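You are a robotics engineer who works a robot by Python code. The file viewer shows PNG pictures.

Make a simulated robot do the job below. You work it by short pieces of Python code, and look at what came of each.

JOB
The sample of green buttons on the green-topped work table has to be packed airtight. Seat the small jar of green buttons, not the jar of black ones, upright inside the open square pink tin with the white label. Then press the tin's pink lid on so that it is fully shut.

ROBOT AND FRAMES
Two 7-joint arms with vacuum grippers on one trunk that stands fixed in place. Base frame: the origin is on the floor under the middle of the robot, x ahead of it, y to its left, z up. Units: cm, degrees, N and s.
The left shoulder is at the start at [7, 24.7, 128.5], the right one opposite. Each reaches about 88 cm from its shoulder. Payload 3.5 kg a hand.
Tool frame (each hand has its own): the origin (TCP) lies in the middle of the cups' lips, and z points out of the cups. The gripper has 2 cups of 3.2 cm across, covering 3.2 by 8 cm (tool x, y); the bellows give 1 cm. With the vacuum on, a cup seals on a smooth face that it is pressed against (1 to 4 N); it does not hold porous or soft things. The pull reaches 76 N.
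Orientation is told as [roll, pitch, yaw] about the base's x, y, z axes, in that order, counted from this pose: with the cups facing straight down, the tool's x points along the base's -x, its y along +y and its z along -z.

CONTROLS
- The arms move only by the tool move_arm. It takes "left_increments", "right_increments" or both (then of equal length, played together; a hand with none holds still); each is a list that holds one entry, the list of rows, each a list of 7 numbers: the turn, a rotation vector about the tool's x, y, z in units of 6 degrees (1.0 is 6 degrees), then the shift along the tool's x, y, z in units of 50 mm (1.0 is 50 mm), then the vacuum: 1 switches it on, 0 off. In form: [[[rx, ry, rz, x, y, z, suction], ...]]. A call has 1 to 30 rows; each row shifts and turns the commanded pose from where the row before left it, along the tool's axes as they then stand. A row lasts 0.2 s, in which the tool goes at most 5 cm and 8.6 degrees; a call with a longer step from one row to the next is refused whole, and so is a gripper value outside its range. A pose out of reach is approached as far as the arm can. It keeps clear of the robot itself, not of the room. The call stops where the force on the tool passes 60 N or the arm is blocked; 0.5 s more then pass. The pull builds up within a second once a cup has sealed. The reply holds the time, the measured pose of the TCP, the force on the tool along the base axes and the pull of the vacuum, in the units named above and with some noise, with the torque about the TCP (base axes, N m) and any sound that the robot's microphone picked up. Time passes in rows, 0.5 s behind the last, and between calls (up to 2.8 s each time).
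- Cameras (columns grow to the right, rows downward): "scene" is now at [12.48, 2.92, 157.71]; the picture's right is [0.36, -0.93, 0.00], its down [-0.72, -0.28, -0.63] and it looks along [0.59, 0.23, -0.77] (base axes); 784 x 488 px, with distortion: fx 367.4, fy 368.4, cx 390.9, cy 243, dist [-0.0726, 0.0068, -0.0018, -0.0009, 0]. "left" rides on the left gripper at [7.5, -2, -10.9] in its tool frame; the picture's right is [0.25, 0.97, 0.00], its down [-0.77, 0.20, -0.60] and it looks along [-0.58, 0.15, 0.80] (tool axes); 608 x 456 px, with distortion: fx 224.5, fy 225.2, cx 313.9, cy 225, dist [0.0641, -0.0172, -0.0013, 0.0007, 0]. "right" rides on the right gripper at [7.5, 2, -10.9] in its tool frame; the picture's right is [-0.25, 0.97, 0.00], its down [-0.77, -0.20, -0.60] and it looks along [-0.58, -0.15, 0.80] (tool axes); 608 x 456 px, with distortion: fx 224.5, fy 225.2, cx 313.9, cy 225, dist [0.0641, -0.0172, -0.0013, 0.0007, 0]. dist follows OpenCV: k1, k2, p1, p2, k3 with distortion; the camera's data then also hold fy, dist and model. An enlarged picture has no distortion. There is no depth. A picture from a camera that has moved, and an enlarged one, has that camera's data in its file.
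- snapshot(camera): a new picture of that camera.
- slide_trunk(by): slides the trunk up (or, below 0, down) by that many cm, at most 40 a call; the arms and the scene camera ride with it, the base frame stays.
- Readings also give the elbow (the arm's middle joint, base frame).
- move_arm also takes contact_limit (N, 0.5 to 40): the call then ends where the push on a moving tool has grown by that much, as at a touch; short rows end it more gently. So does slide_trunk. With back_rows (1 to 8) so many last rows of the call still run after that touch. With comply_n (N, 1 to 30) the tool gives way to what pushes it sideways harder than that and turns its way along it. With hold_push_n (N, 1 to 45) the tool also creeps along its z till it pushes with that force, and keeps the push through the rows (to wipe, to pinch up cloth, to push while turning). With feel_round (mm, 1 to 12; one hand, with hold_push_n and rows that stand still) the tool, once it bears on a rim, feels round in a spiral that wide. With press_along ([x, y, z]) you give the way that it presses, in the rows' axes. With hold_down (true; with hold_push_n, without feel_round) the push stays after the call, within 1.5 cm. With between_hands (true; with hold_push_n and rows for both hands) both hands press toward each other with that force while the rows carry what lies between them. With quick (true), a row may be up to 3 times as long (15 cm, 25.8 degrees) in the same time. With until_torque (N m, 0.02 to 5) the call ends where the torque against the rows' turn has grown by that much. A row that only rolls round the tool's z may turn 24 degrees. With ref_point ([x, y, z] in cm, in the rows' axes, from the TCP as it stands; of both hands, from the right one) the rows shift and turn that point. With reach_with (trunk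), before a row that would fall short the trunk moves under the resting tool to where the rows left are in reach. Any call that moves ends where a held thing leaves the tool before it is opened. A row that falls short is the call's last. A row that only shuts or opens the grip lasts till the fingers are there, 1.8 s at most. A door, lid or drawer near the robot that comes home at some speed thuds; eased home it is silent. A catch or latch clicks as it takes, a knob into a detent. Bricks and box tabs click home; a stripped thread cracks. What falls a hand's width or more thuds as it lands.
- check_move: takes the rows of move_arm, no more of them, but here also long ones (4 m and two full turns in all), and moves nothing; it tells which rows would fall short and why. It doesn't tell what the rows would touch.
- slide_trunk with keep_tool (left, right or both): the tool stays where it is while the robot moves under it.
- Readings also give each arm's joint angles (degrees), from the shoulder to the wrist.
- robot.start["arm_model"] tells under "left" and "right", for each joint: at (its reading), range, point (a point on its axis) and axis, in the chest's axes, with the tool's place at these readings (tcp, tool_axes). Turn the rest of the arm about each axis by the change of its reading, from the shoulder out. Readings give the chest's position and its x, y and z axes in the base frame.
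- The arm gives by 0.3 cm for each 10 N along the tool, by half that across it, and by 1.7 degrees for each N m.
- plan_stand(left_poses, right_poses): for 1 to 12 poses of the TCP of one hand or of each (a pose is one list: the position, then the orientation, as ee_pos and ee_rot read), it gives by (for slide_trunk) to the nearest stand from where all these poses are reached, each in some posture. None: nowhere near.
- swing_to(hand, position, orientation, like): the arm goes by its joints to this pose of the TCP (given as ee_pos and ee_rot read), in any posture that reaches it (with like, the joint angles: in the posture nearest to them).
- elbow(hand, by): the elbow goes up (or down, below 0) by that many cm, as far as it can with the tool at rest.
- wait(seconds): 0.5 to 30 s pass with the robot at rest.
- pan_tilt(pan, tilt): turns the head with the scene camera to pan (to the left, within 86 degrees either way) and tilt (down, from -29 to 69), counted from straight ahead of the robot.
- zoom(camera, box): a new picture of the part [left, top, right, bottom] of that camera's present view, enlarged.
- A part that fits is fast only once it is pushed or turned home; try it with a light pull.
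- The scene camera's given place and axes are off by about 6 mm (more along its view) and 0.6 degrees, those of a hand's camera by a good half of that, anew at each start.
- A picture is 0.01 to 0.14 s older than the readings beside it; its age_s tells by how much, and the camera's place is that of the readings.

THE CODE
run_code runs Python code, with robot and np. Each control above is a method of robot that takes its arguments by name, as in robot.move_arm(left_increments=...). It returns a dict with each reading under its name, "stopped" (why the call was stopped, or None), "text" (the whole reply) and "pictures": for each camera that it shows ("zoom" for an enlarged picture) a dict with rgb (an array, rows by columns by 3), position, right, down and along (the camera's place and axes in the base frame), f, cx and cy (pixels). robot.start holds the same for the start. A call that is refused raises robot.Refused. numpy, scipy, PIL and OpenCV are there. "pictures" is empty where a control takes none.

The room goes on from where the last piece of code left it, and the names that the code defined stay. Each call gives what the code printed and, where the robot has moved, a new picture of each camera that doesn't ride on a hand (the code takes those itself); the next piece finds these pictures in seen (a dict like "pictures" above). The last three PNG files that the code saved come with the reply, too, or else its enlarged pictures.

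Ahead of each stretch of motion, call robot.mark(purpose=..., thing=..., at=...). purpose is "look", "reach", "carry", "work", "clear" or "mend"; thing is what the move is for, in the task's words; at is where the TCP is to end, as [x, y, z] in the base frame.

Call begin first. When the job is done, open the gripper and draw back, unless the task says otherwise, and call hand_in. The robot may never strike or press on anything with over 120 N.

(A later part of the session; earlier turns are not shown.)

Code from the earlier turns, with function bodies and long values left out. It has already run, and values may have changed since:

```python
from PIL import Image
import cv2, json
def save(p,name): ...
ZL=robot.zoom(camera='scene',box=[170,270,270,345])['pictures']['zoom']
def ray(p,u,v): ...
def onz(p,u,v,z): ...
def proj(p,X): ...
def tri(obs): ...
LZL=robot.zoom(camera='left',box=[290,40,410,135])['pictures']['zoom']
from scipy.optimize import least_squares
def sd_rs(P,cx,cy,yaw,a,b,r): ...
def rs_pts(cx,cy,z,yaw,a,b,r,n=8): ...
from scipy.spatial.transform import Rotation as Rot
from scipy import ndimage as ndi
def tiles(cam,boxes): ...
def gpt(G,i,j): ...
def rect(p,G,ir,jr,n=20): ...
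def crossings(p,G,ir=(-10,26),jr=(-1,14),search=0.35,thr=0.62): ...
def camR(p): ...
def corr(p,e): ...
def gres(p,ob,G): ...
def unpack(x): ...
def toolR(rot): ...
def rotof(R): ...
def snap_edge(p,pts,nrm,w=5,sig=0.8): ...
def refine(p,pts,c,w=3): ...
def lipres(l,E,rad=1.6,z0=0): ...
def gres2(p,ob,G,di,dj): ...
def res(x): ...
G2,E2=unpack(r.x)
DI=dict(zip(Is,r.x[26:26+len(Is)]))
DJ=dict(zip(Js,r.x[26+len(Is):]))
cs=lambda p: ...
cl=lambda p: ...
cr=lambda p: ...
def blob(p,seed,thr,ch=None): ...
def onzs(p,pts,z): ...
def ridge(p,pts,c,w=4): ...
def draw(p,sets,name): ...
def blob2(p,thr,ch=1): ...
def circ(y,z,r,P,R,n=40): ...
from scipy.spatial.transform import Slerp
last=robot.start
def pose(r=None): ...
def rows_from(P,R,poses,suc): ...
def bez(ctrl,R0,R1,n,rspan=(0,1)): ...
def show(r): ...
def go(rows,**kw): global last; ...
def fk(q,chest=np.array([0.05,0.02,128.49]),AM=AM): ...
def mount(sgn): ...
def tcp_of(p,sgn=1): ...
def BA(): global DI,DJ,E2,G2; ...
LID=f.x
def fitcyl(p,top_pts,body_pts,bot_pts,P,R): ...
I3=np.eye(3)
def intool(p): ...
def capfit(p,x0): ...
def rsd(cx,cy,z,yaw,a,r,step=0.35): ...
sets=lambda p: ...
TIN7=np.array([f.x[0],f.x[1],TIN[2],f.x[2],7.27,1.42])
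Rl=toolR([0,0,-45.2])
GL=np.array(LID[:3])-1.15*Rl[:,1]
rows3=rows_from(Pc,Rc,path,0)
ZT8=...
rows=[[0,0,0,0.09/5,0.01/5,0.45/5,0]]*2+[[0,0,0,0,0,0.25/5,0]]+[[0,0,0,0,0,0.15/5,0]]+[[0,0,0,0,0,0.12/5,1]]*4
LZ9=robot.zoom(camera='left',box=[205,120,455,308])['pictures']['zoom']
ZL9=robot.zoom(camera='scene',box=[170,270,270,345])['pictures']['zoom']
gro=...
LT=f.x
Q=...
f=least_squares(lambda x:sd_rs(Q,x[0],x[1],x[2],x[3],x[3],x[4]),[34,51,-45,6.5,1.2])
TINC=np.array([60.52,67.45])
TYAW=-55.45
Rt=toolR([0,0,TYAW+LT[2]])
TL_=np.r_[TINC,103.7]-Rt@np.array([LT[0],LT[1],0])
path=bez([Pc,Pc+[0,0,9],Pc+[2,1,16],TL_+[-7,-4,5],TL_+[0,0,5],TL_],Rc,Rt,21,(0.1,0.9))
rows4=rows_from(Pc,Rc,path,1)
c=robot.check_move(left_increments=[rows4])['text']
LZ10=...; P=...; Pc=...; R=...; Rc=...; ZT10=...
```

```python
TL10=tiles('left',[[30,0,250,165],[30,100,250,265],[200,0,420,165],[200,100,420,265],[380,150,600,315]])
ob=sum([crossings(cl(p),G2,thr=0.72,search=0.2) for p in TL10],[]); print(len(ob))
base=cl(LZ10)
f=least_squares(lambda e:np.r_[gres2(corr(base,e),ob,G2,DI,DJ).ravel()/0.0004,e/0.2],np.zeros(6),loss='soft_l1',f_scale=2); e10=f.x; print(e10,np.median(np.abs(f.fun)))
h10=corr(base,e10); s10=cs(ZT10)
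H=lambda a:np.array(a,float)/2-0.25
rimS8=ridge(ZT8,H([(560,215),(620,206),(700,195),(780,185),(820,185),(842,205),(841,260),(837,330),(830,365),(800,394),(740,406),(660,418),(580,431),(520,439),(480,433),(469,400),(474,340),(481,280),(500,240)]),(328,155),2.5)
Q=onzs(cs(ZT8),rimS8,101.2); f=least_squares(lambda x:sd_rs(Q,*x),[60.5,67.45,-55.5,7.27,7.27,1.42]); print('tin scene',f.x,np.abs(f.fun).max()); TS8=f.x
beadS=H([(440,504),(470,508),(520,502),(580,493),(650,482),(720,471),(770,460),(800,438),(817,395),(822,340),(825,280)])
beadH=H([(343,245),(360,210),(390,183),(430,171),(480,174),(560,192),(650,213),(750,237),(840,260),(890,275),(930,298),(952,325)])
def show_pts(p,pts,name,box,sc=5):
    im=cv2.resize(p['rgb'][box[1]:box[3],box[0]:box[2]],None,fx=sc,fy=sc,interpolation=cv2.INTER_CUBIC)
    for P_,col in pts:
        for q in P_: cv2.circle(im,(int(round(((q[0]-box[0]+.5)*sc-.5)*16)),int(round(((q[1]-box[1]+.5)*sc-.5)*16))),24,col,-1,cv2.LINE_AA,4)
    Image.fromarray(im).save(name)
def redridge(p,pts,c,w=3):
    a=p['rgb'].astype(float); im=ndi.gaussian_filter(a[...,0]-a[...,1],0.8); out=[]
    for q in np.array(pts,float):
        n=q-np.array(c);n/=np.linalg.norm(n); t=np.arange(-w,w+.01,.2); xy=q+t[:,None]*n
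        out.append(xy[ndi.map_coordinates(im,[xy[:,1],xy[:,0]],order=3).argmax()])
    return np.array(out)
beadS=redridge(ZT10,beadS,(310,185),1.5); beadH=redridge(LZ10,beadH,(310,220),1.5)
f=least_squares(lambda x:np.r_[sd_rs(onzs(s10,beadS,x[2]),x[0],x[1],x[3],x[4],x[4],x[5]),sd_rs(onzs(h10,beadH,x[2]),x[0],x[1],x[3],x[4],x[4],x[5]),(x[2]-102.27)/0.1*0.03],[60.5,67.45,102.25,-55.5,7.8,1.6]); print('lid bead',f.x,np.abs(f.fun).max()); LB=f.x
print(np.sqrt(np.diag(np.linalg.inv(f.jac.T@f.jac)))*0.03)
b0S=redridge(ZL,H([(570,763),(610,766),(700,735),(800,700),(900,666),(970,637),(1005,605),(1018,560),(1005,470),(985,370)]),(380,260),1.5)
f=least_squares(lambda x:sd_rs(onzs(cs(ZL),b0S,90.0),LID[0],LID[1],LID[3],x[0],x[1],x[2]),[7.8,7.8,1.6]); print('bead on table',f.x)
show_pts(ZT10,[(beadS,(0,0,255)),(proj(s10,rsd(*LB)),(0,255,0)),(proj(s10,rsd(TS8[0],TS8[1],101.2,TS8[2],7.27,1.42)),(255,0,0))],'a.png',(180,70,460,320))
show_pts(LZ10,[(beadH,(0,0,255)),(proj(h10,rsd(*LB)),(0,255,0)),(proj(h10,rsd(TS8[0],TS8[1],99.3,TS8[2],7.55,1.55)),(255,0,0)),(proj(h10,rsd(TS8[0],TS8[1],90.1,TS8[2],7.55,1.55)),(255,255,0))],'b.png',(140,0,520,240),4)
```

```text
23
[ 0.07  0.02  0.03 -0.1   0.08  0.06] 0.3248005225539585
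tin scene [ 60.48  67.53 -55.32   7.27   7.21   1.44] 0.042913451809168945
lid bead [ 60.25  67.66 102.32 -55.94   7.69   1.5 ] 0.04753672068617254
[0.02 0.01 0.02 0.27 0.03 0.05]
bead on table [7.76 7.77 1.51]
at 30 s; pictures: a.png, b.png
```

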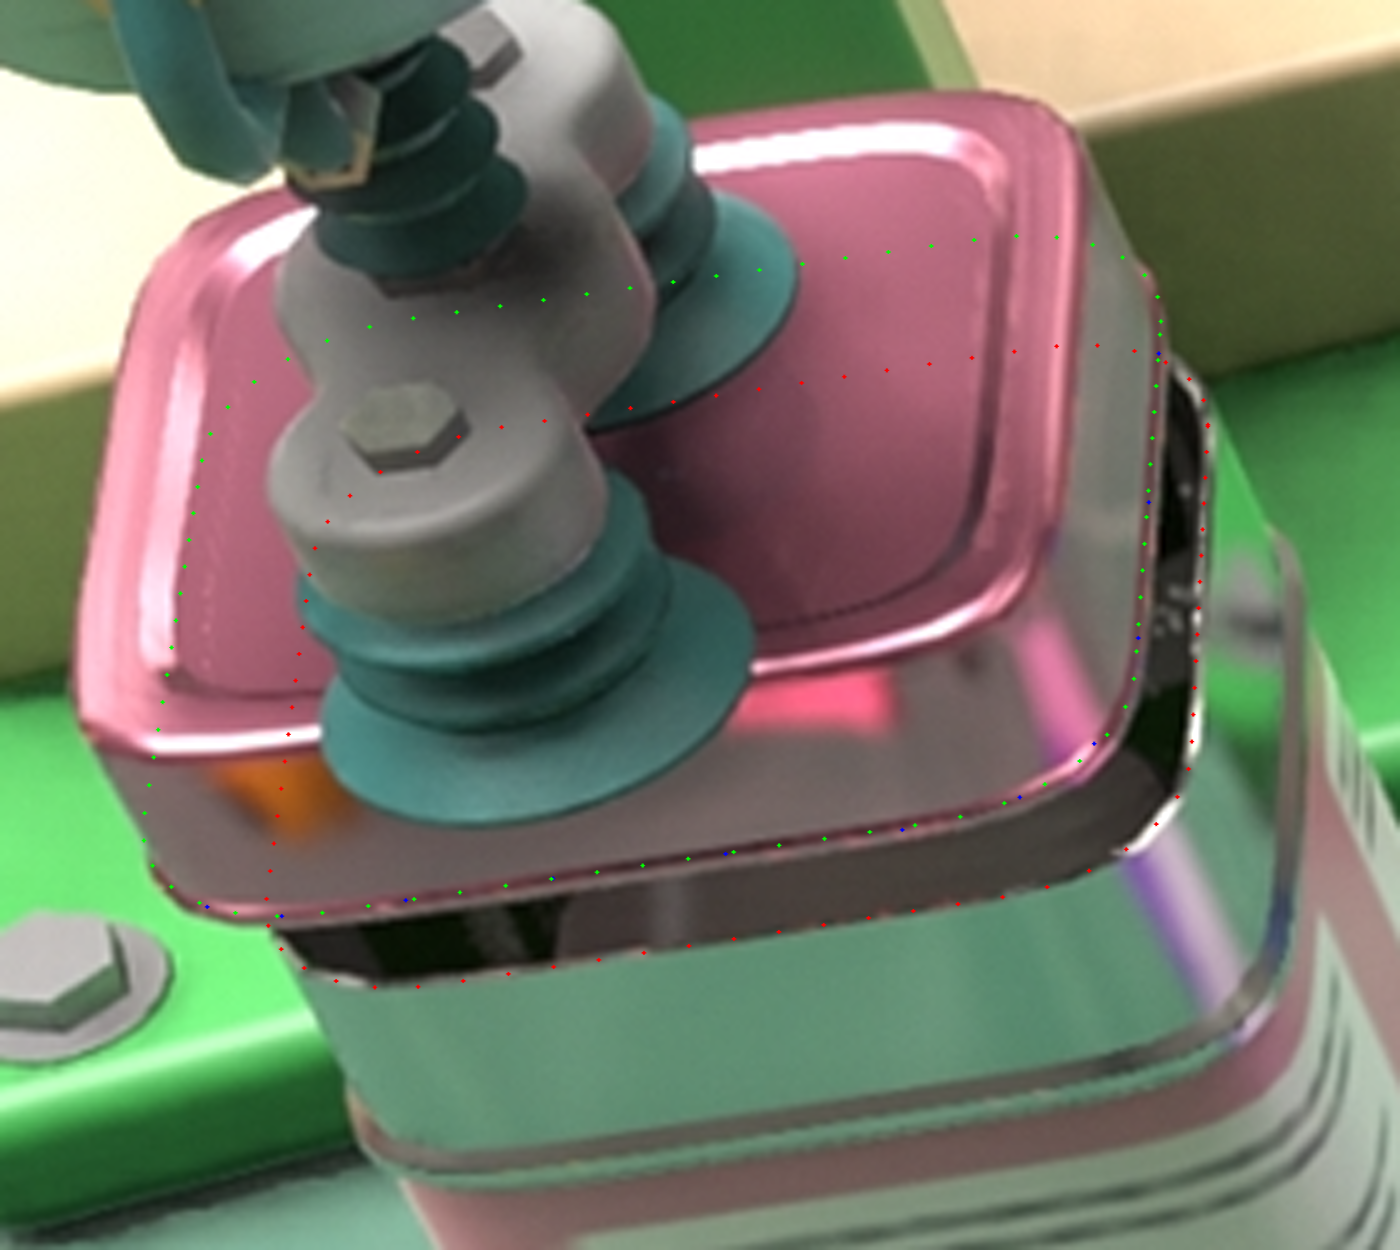

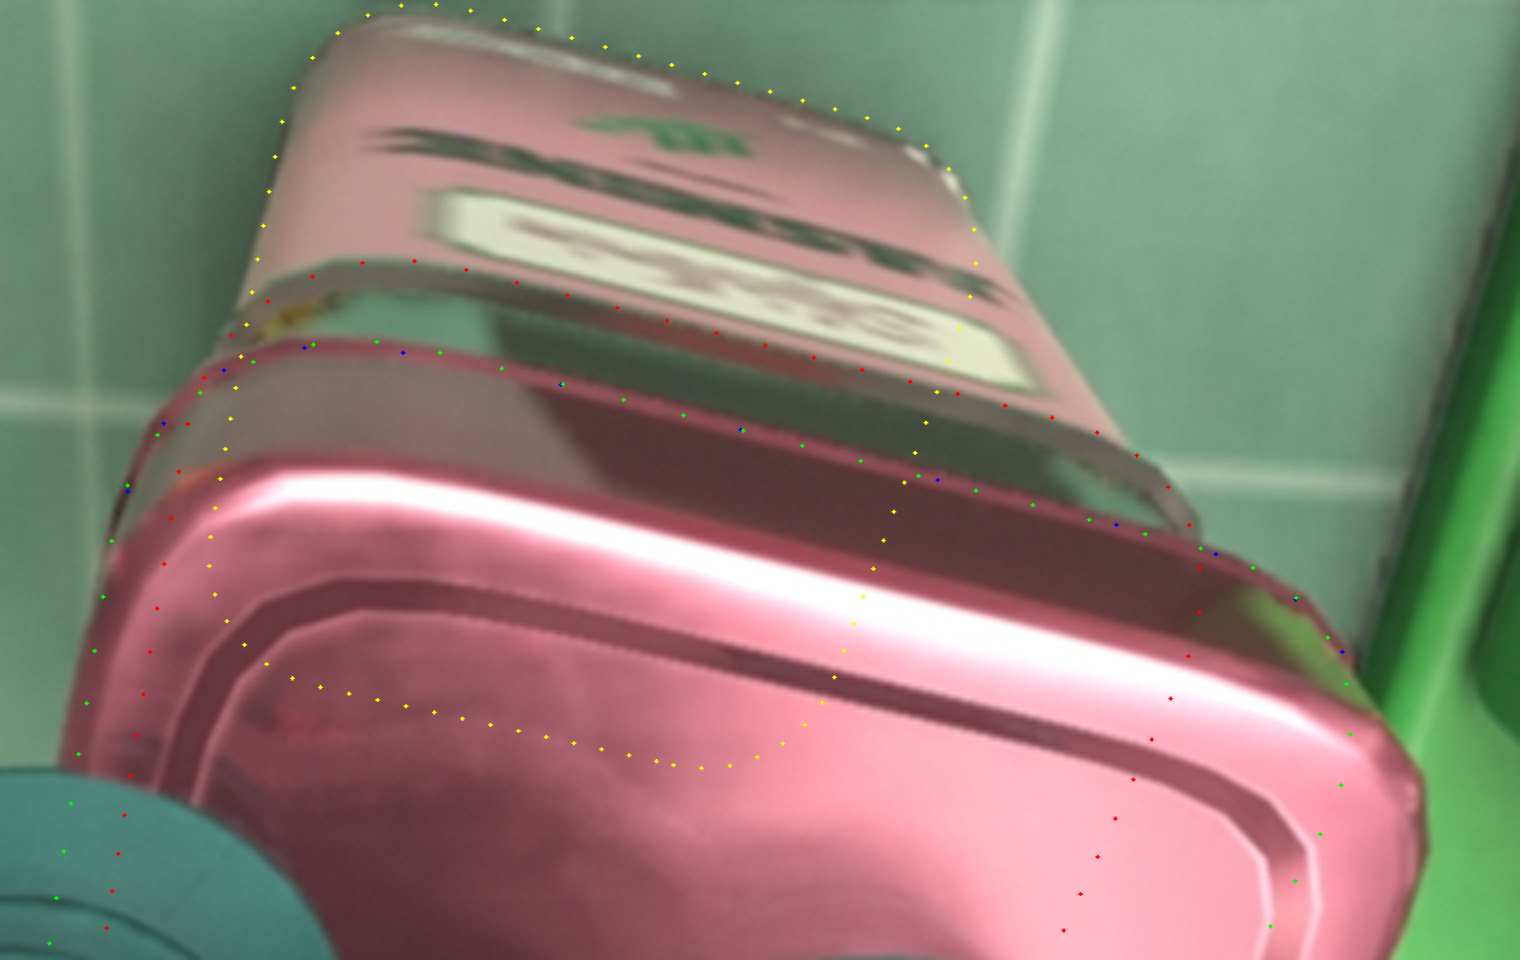

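```python
Rm=toolR([0.15,0.19,-55.92]); Rw=toolR([0,0,-55.32]); Rn=Rw@Rm.T@Rc
arm=np.array([LB[0]-59.18,LB[1]-67.07,-1.45])
dP=np.array([TS8[0]-LB[0],TS8[1]-LB[1],0])-(Rw@Rm.T@arm-arm); dP[2]=0; print(dP)
sl=Slerp([0,1],Rot.from_matrix([Rc,Rn]))
zs=np.r_[0.2,0.4,np.arange(0.6,2.7,0.14)]
path=[(Pc+dP*min(1,(k+1)/2)-[0,0,z],sl(min(1,(k+1)/2)).as_matrix()) for k,z in enumerate(zs)]
go(rows_from(Pc,Rc,path,1),contact_limit=5)
def look(tag):
    global LZx,ZTx,P,R
    LZx=robot.zoom(camera='left',box=[205,105,455,293])['pictures']['zoom']
    P,R=tcp_of(LZx); X,Rr,_=fk(last['left_joint angles'],np.array(last['chest position'])); print(P,rotof(R),X,rotof(Rr))
    ZTx=robot.zoom(camera='scene',box=[160,142,290,223])['pictures']['zoom']
    draw(LZx,[],'a.png'); draw(ZTx,[],'b.png'); return LZx,ZTx
LZ11,ZT11=look(11)
```

```text
[ 0.24 -0.14  0.  ]
clock: 32.1
left_ee_pos: [59.48, 66.77, 102.84]
left_ee_rot: [0.2, -0.3, -55.4]
left_contact_force: [0.0, -0.2, 0.7]
left_wrist_torque: [0.04, -0.02, 0.01]
left_pull: 37.9
left_joint angles: [101.4, 38.7, -17.3, 29.9, -26.9, -66.7, -71.4]
left_elbow: [34.38, 47.8, 130.86]
left joints allow a turn about the tool's z of: [110.0, -300.0]
chest position: [0.03, -0.0, 128.5]
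stopped in row 9 (left hand): the force on the tool changed by as much as was asked; the commanded pose now lies on the row's line, as far along as the tool got
[ 59.6   66.78 102.87] [  0.14  -0.24 -55.44] [ 59.57  66.78 102.83] [  0.16  -0.3  -55.57]
at 32 s; pictures: scene, a.png, b.png
```

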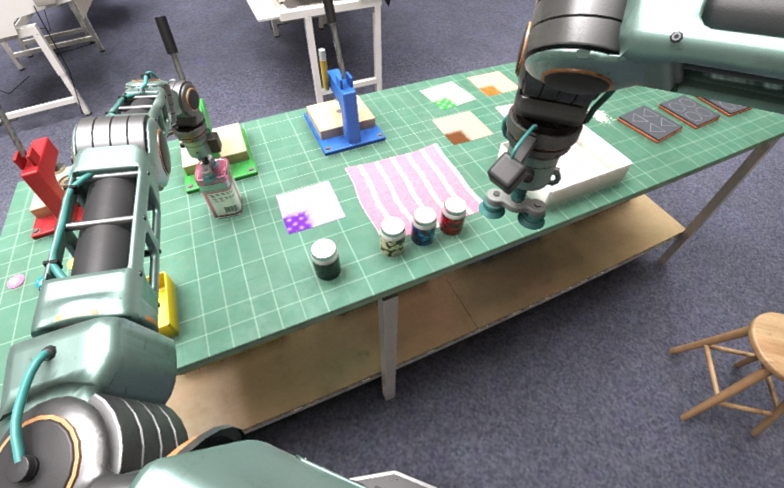

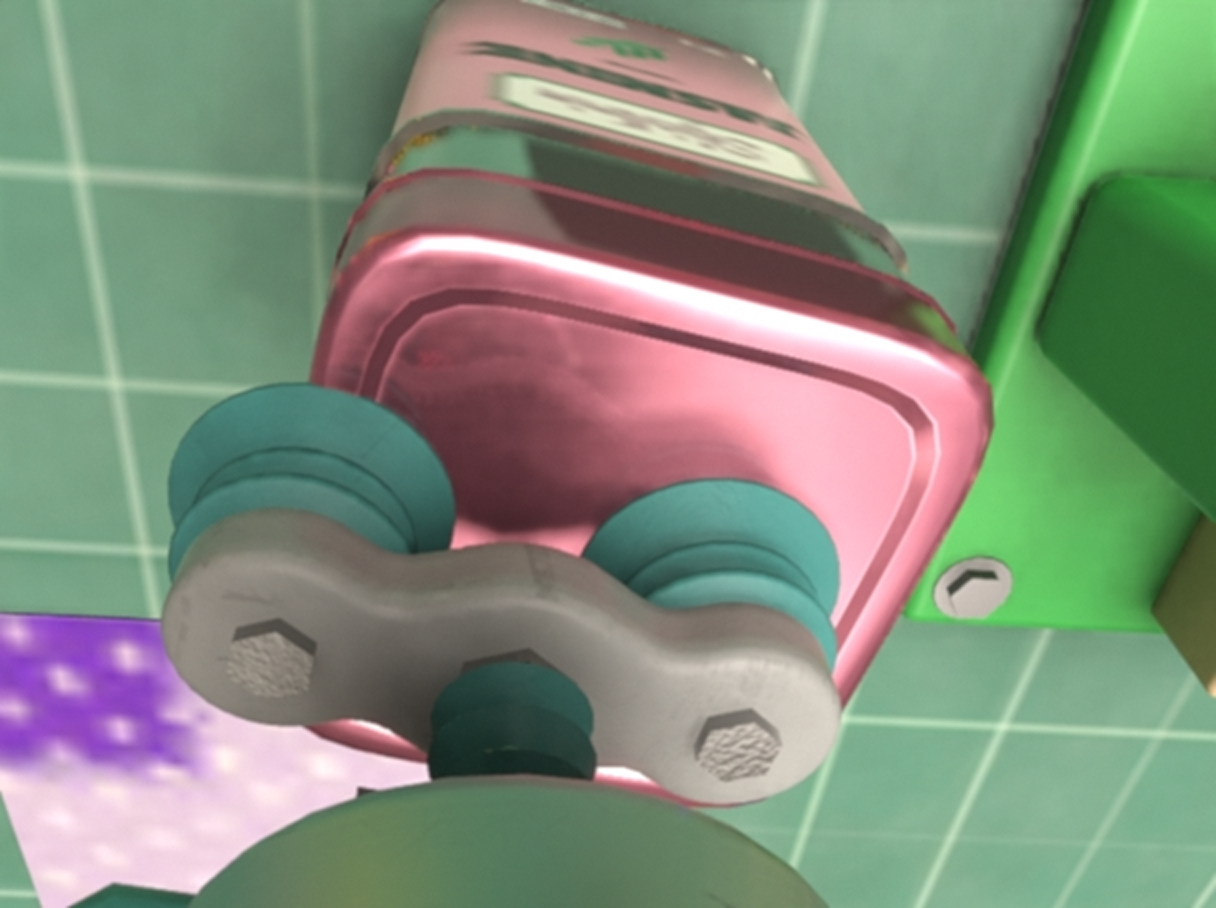

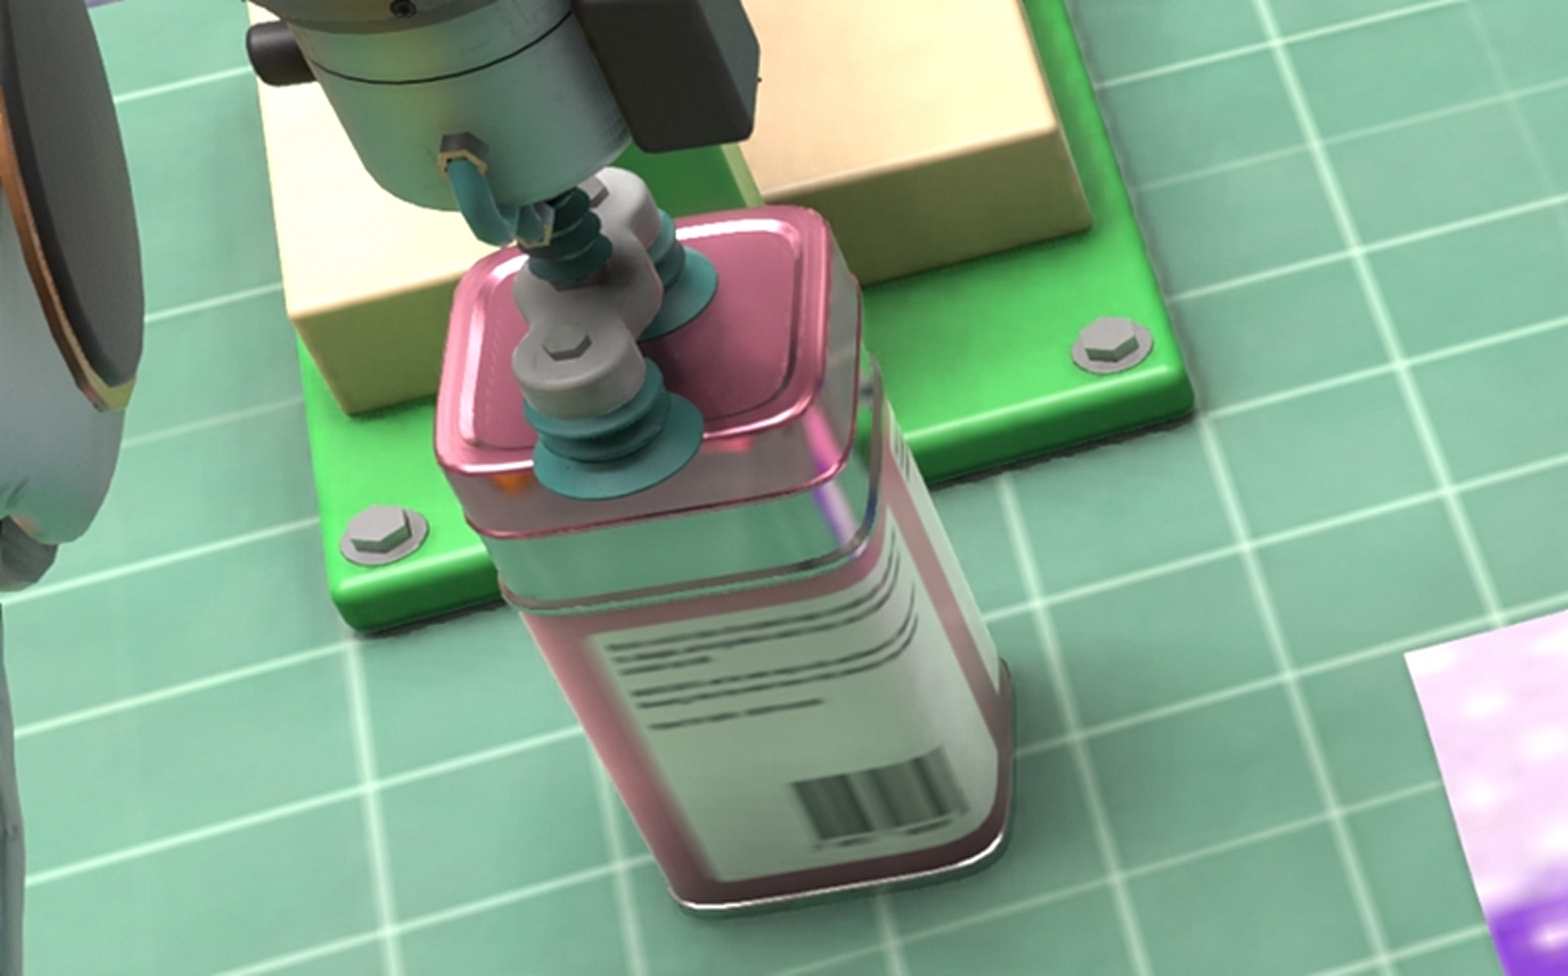

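```python
def lidpose(LZx,ZTx,guess):
    T=tiles('left',[[30,0,250,165],[30,100,250,265],[200,0,420,165],[200,100,420,265],[380,150,600,315]])
    ob=sum([crossings(cl(p),G2,thr=0.72,search=0.2) for p in T],[])
    base=cl(LZx)
    e=least_squares(lambda e:np.r_[gres2(corr(base,e),ob,G2,DI,DJ).ravel()/0.0004,e/0.2],np.zeros(6),loss='soft_l1',f_scale=2).x
    h=corr(base,e); s=cs(ZTx)
    bS=redridge(ZTx,guess,guess.mean(0)+[-20,-40],2); bH=redridge(LZx,beadH,(310,220),4)
    f=least_squares(lambda x:np.r_[sd_rs(onzs(s,bS,x[2]),x[0],x[1],x[3],LB[4],LB[4],LB[5]),sd_rs(onzs(h,bH,x[2]),x[0],x[1],x[3],LB[4],LB[4],LB[5])],[60.5,67.5,101.3,-55.5])
    T_=camR(h)@camR(h10).T
    print('n',len(ob),'lid',f.x,np.abs(f.fun).max(),'by hand cam',h['position']+T_@(LB[:3]-h10['position']),Rot.from_matrix(T_).as_rotvec(degrees=True))
    return f.x,h,s,bS
g11=H([(480,533),(510,539),(560,533),(620,524),(690,512),(760,500),(810,487),(838,466),(854,425),(859,370),(861,310)])
LB11,h11,s11,bS=lidpose(LZ11,ZT11,g11)
print('offset world',LB11[:2]-TS8[:2],'tool',R.T@np.r_[LB11[:2]-TS8[:2],0])
show_pts(ZT11,[(bS,(0,0,255)),(proj(s11,rsd(*LB11,LB[4],LB[5])),(0,255,0)),(proj(s11,rsd(TS8[0],TS8[1],101.2,TS8[2],7.27,1.42)),(255,0,0))],'a.png',(200,80,460,320))
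```

```text
n 21 lid [ 60.58  67.37 101.4  -55.22] 0.07727130527694936 by hand cam [ 60.6   67.36 101.37] [-0.38 -0.24  0.46]
offset world [ 0.1  -0.16] tool [-0.19 -0.01  0.  ]
at 32 s; pictures: a.png
```

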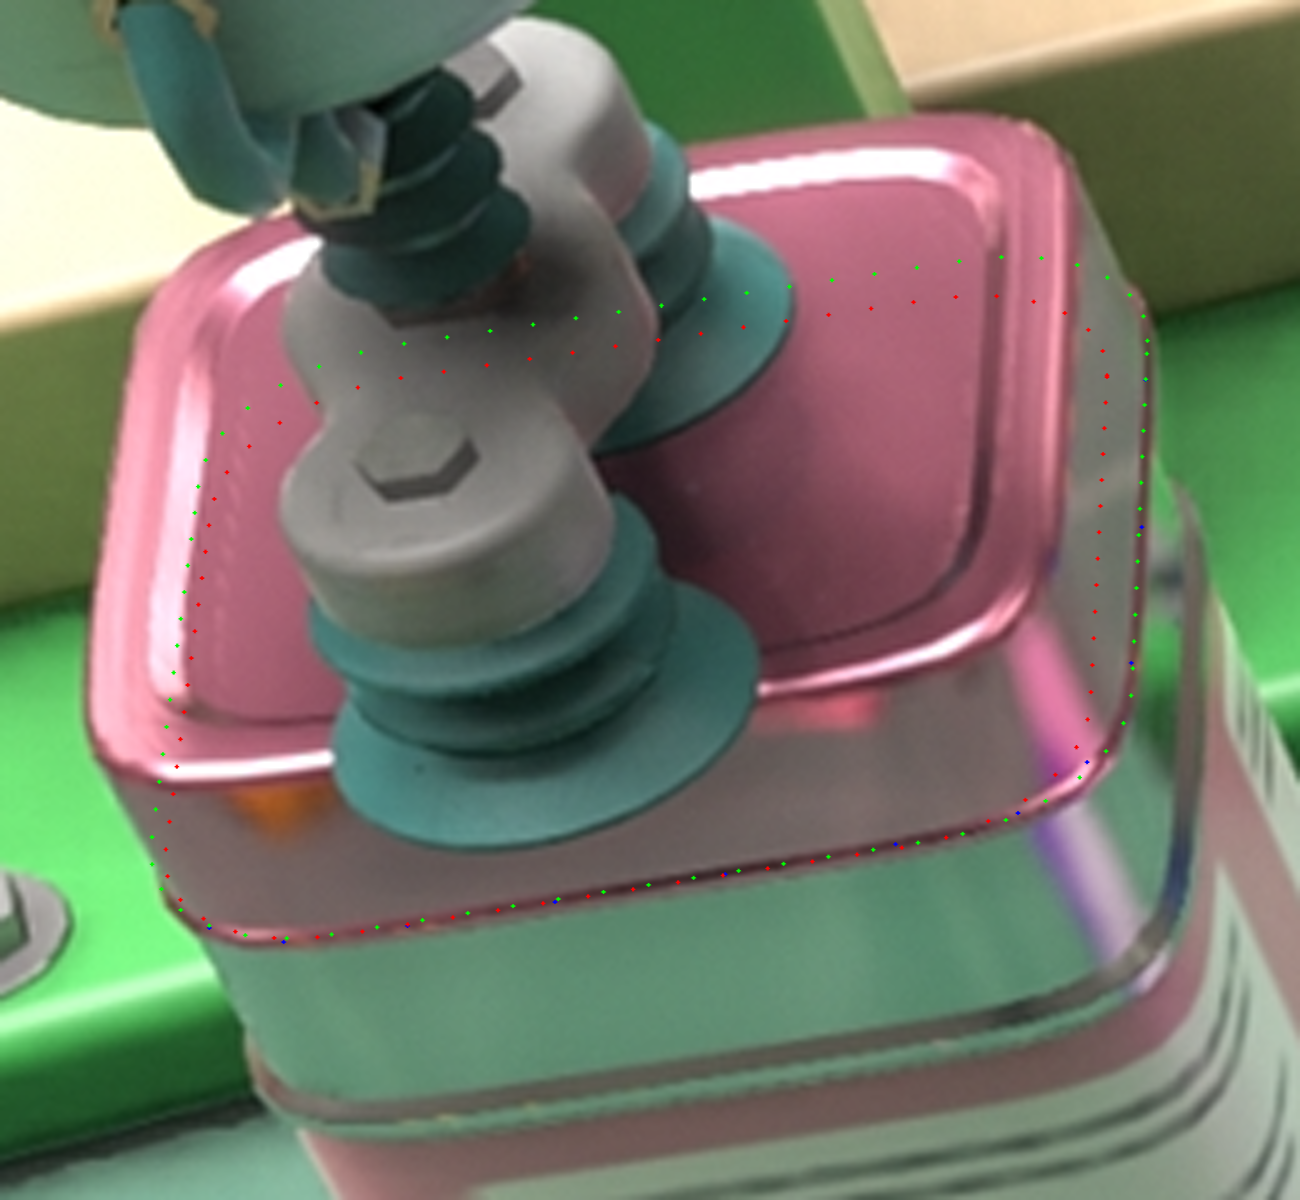

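```python
robot.mark(purpose='work',thing="tin's pink lid",at=[59.46,66.92,101.4])
rv=Rot.from_matrix(toolR([0.15,-0.25,-55.45]).T@toolR([-0.05,-0.1,-55.45])).as_rotvec(degrees=True)/6
rows=[[float(rv[0]),float(rv[1]),float(rv[2]),0.16/5,0,0,1],[0,0,0,0,0,0.04/5,1]]+[[0,0,0,0,0,0.12/5,1]]*14
go(rows,contact_limit=10)
LZ12,ZT12=look(12)
```

```text
clock: 35.6
left_ee_pos: [59.35, 66.94, 101.44]
left_ee_rot: [0.0, 0.0, -55.5]
left_contact_force: [-1.1, -0.2, 6.9]
left_wrist_torque: [0.07, -0.03, -0.01]
left_pull: 37.7
left_joint angles: [98.0, 39.4, -14.5, 26.8, -25.3, -67.5, -72.5]
left_elbow: [34.25, 47.84, 129.13]
left joints allow a turn about the tool's z of: [110.0, -300.0]
chest position: [-0.2, -0.12, 128.42]
[ 59.46  67.   101.42] [  0.    -0.11 -55.43] [ 59.28  67.   101.26] [  0.    -0.06 -55.39]
at 36 s; pictures: scene, a.png, b.png
```

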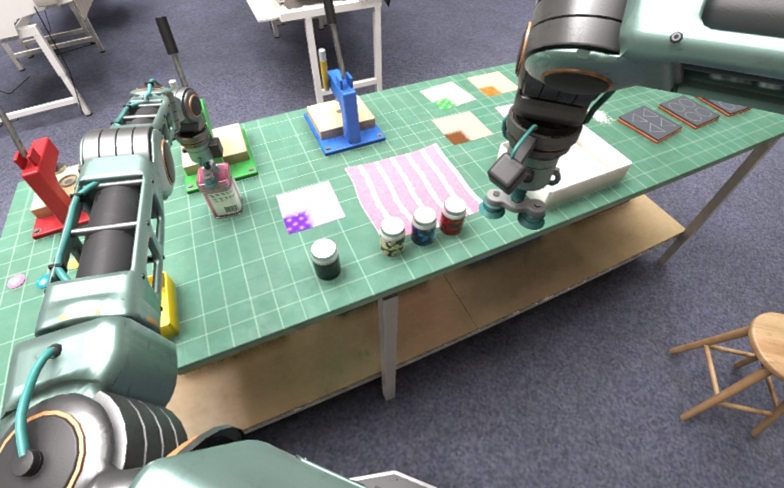

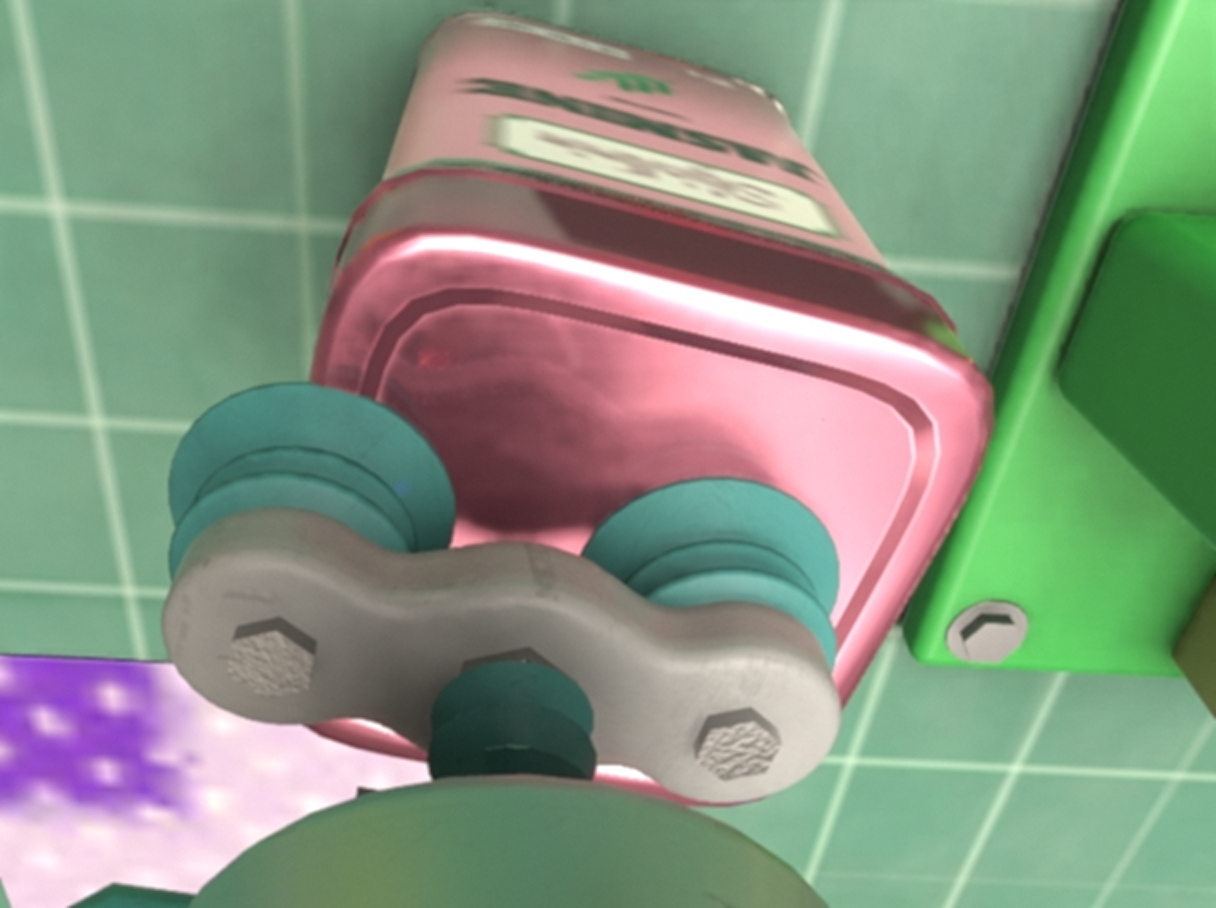

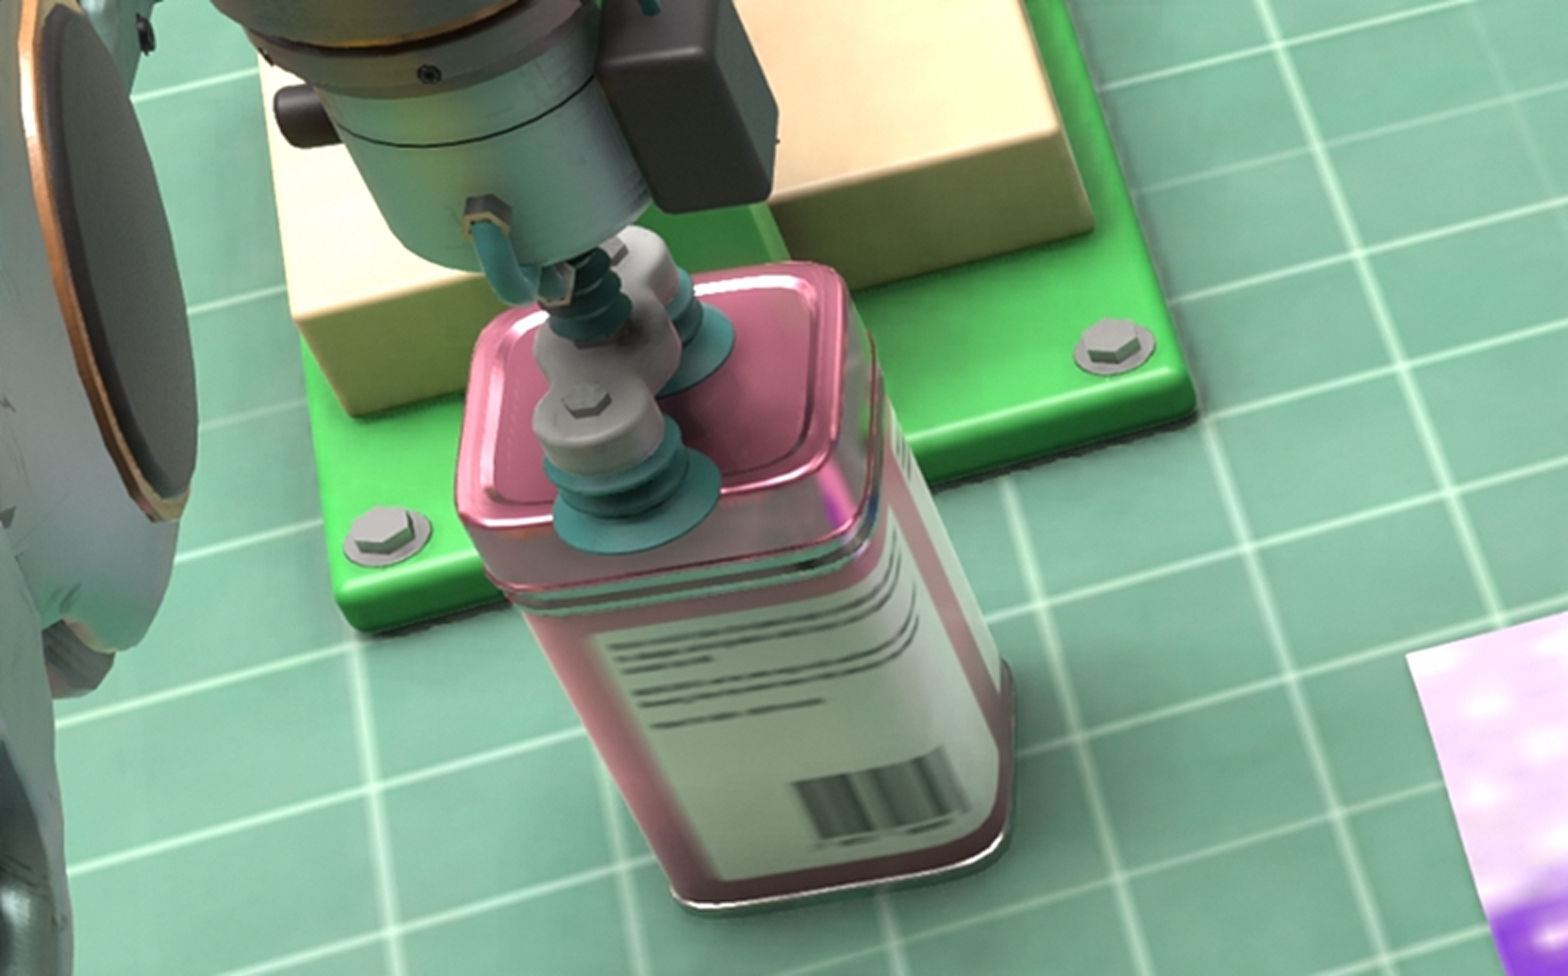

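```python
print(last['chest axes'])
rows=[[0.01,0,0,0,0,0,1]]*5+[[0,0,0,0,0,0,1]]*5
go(rows,hold_push_n=28)
print(last['chest axes'])
LZ13,ZT13=look(13)
```

```text
[[1.0, 0.0001, 0.001], [-0.0001, 1.0, 0.0009], [-0.001, -0.0009, 1.0]]
clock: 37.8
left_ee_pos: [59.53, 66.91, 100.84]
left_ee_rot: [0.1, -0.2, -55.3]
left_contact_force: [0.5, 1.9, 25.2]
left_mean force: [0.52, 2.59, 25.07]
left_wrist_torque: [0.05, 0.1, 0.0]
left_pull: 37.8
left_joint angles: [95.9, 39.7, -12.3, 24.5, -24.0, -68.4, -73.6]
left_elbow: [34.13, 47.87, 128.17]
left joints allow a turn about the tool's z of: [100.0, -290.0]
chest position: [-0.2, -0.3, 128.54]
heard: snap
[[1.0, 0.0, 0.0023], [0.0, 1.0, 0.0026], [-0.0023, -0.0026, 1.0]]
[ 59.59  66.96 101.07] [  0.13  -0.17 -55.35] [ 59.44  66.87 100.72] [ -0.01  -0.12 -55.55]
at 38 s; pictures: scene, a.png, b.png
```

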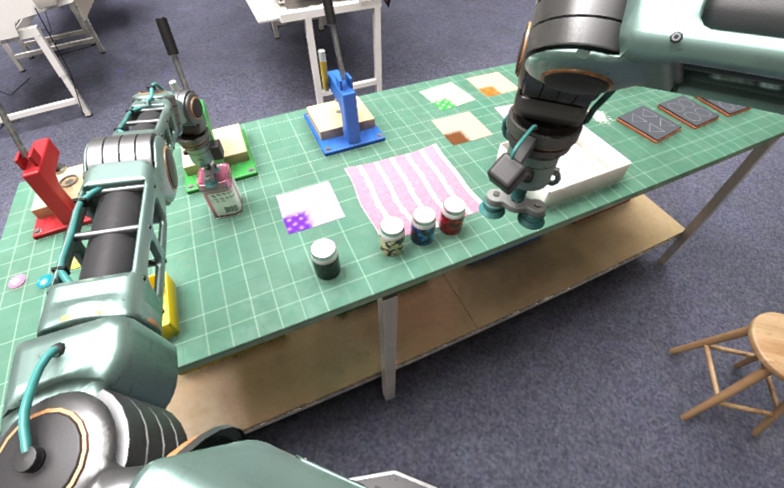

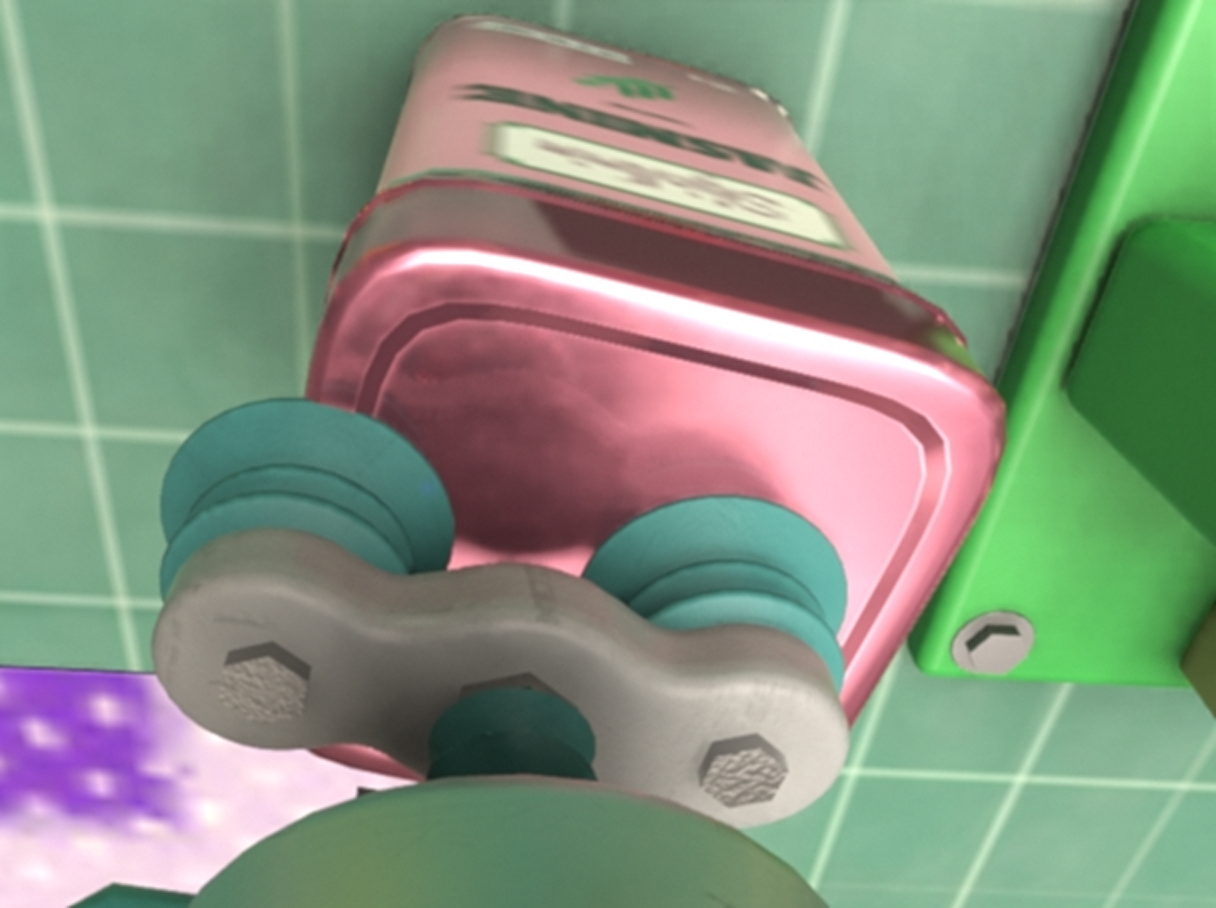

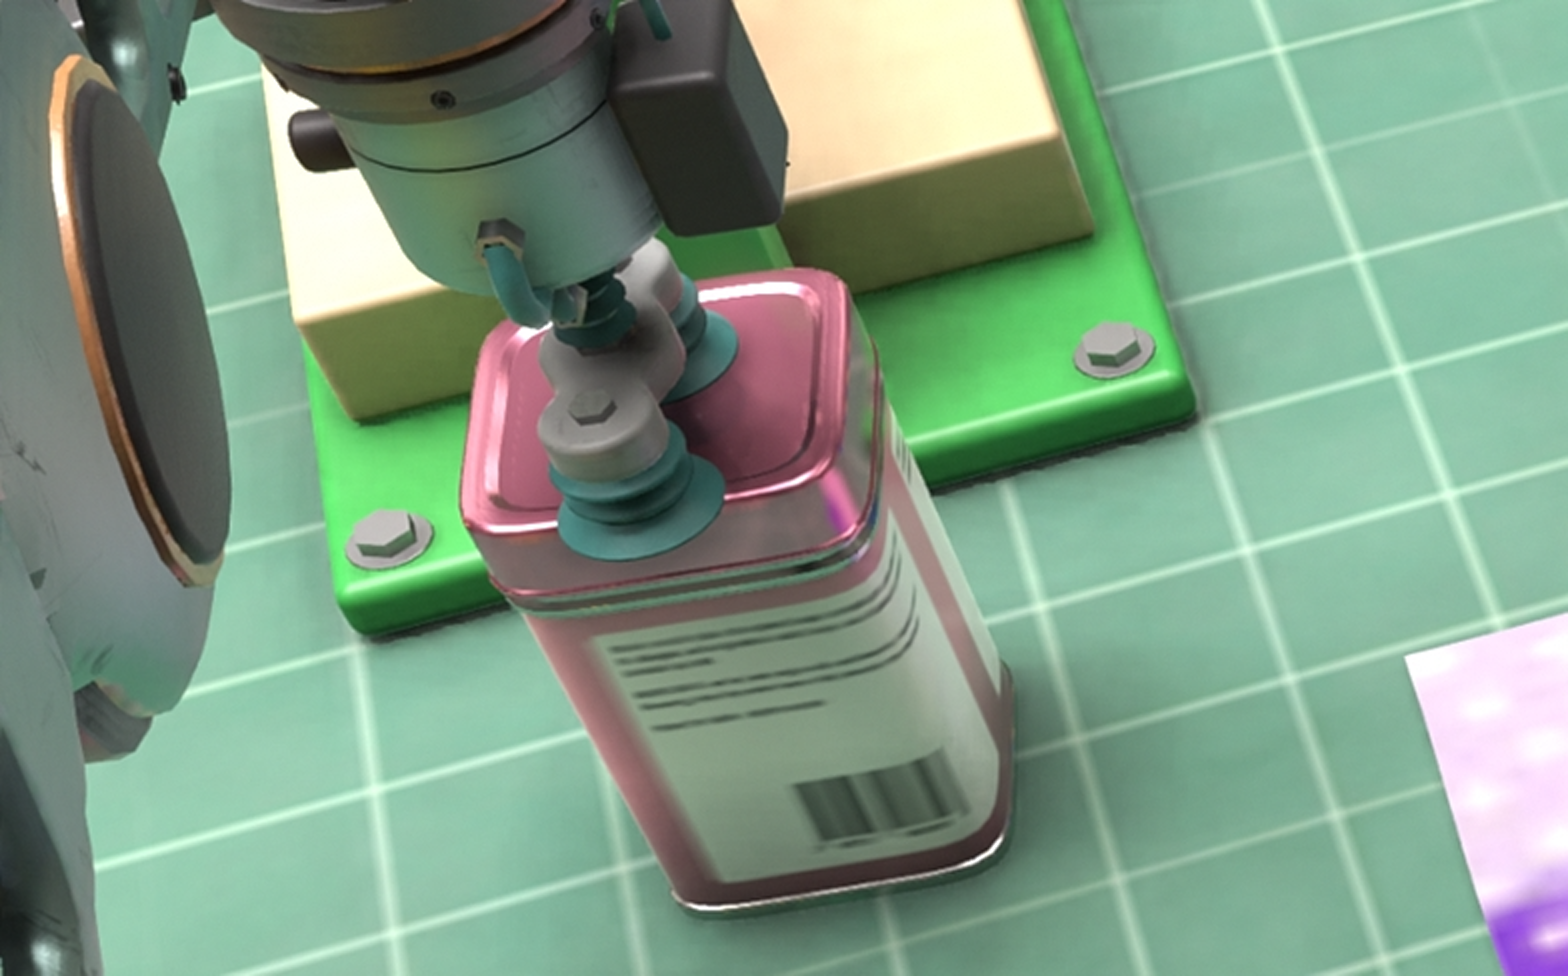

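```python
last=robot.wait(seconds=0.5); print('\n'.join(l for l in last['text'].split('\n') if l.startswith(('left','chest','heard'))))
LZ14,ZT14=look(14)
g14=H([(505,592),(535,598),(580,592),(640,583),(710,571),(780,558),(830,546),(858,525),(873,485),(878,430),(879,370)])
LB14,h14,s14,bS=lidpose(LZ14,ZT14,g14)
show_pts(ZT14,[(bS,(0,0,255)),(proj(s14,rsd(*LB14,LB[4],LB[5])),(0,255,0)),(proj(s14,rsd(TS8[0],TS8[1],101.2,TS8[2],7.27,1.42)),(255,255,0))],'b.png',(210,110,470,340))
```

```text
left_ee_pos: [59.48, 67.01, 100.85]
left_ee_rot: [0.0, -0.2, -55.3]
left_contact_force: [-0.2, 1.6, 23.4]
left_mean force: [-0.23, 1.71, 23.93]
left_wrist_torque: [0.02, 0.06, -0.01]
left_pull: 38.3
left_joint angles: [95.8, 39.7, -12.3, 24.6, -24.0, -68.3, -73.5]
left_elbow: [34.13, 47.87, 128.17]
chest position: [-0.18, -0.28, 128.53]
chest axes: [[1.0, 0.0, 0.0022], [0.0, 1.0, 0.0025], [-0.0022, -0.0025, 1.0]]
[ 59.44  66.95 100.9 ] [  0.04  -0.07 -55.33] [ 59.4   66.87 100.57] [ -0.09  -0.1  -55.43]
n 12 lid [ 60.49  67.63  99.78 -55.79] 0.12651558587542722 by hand cam [60.5  67.53 99.4 ] [-0.24 -0.16  0.49]
at 38 s; pictures: scene, a.png, b.png
```

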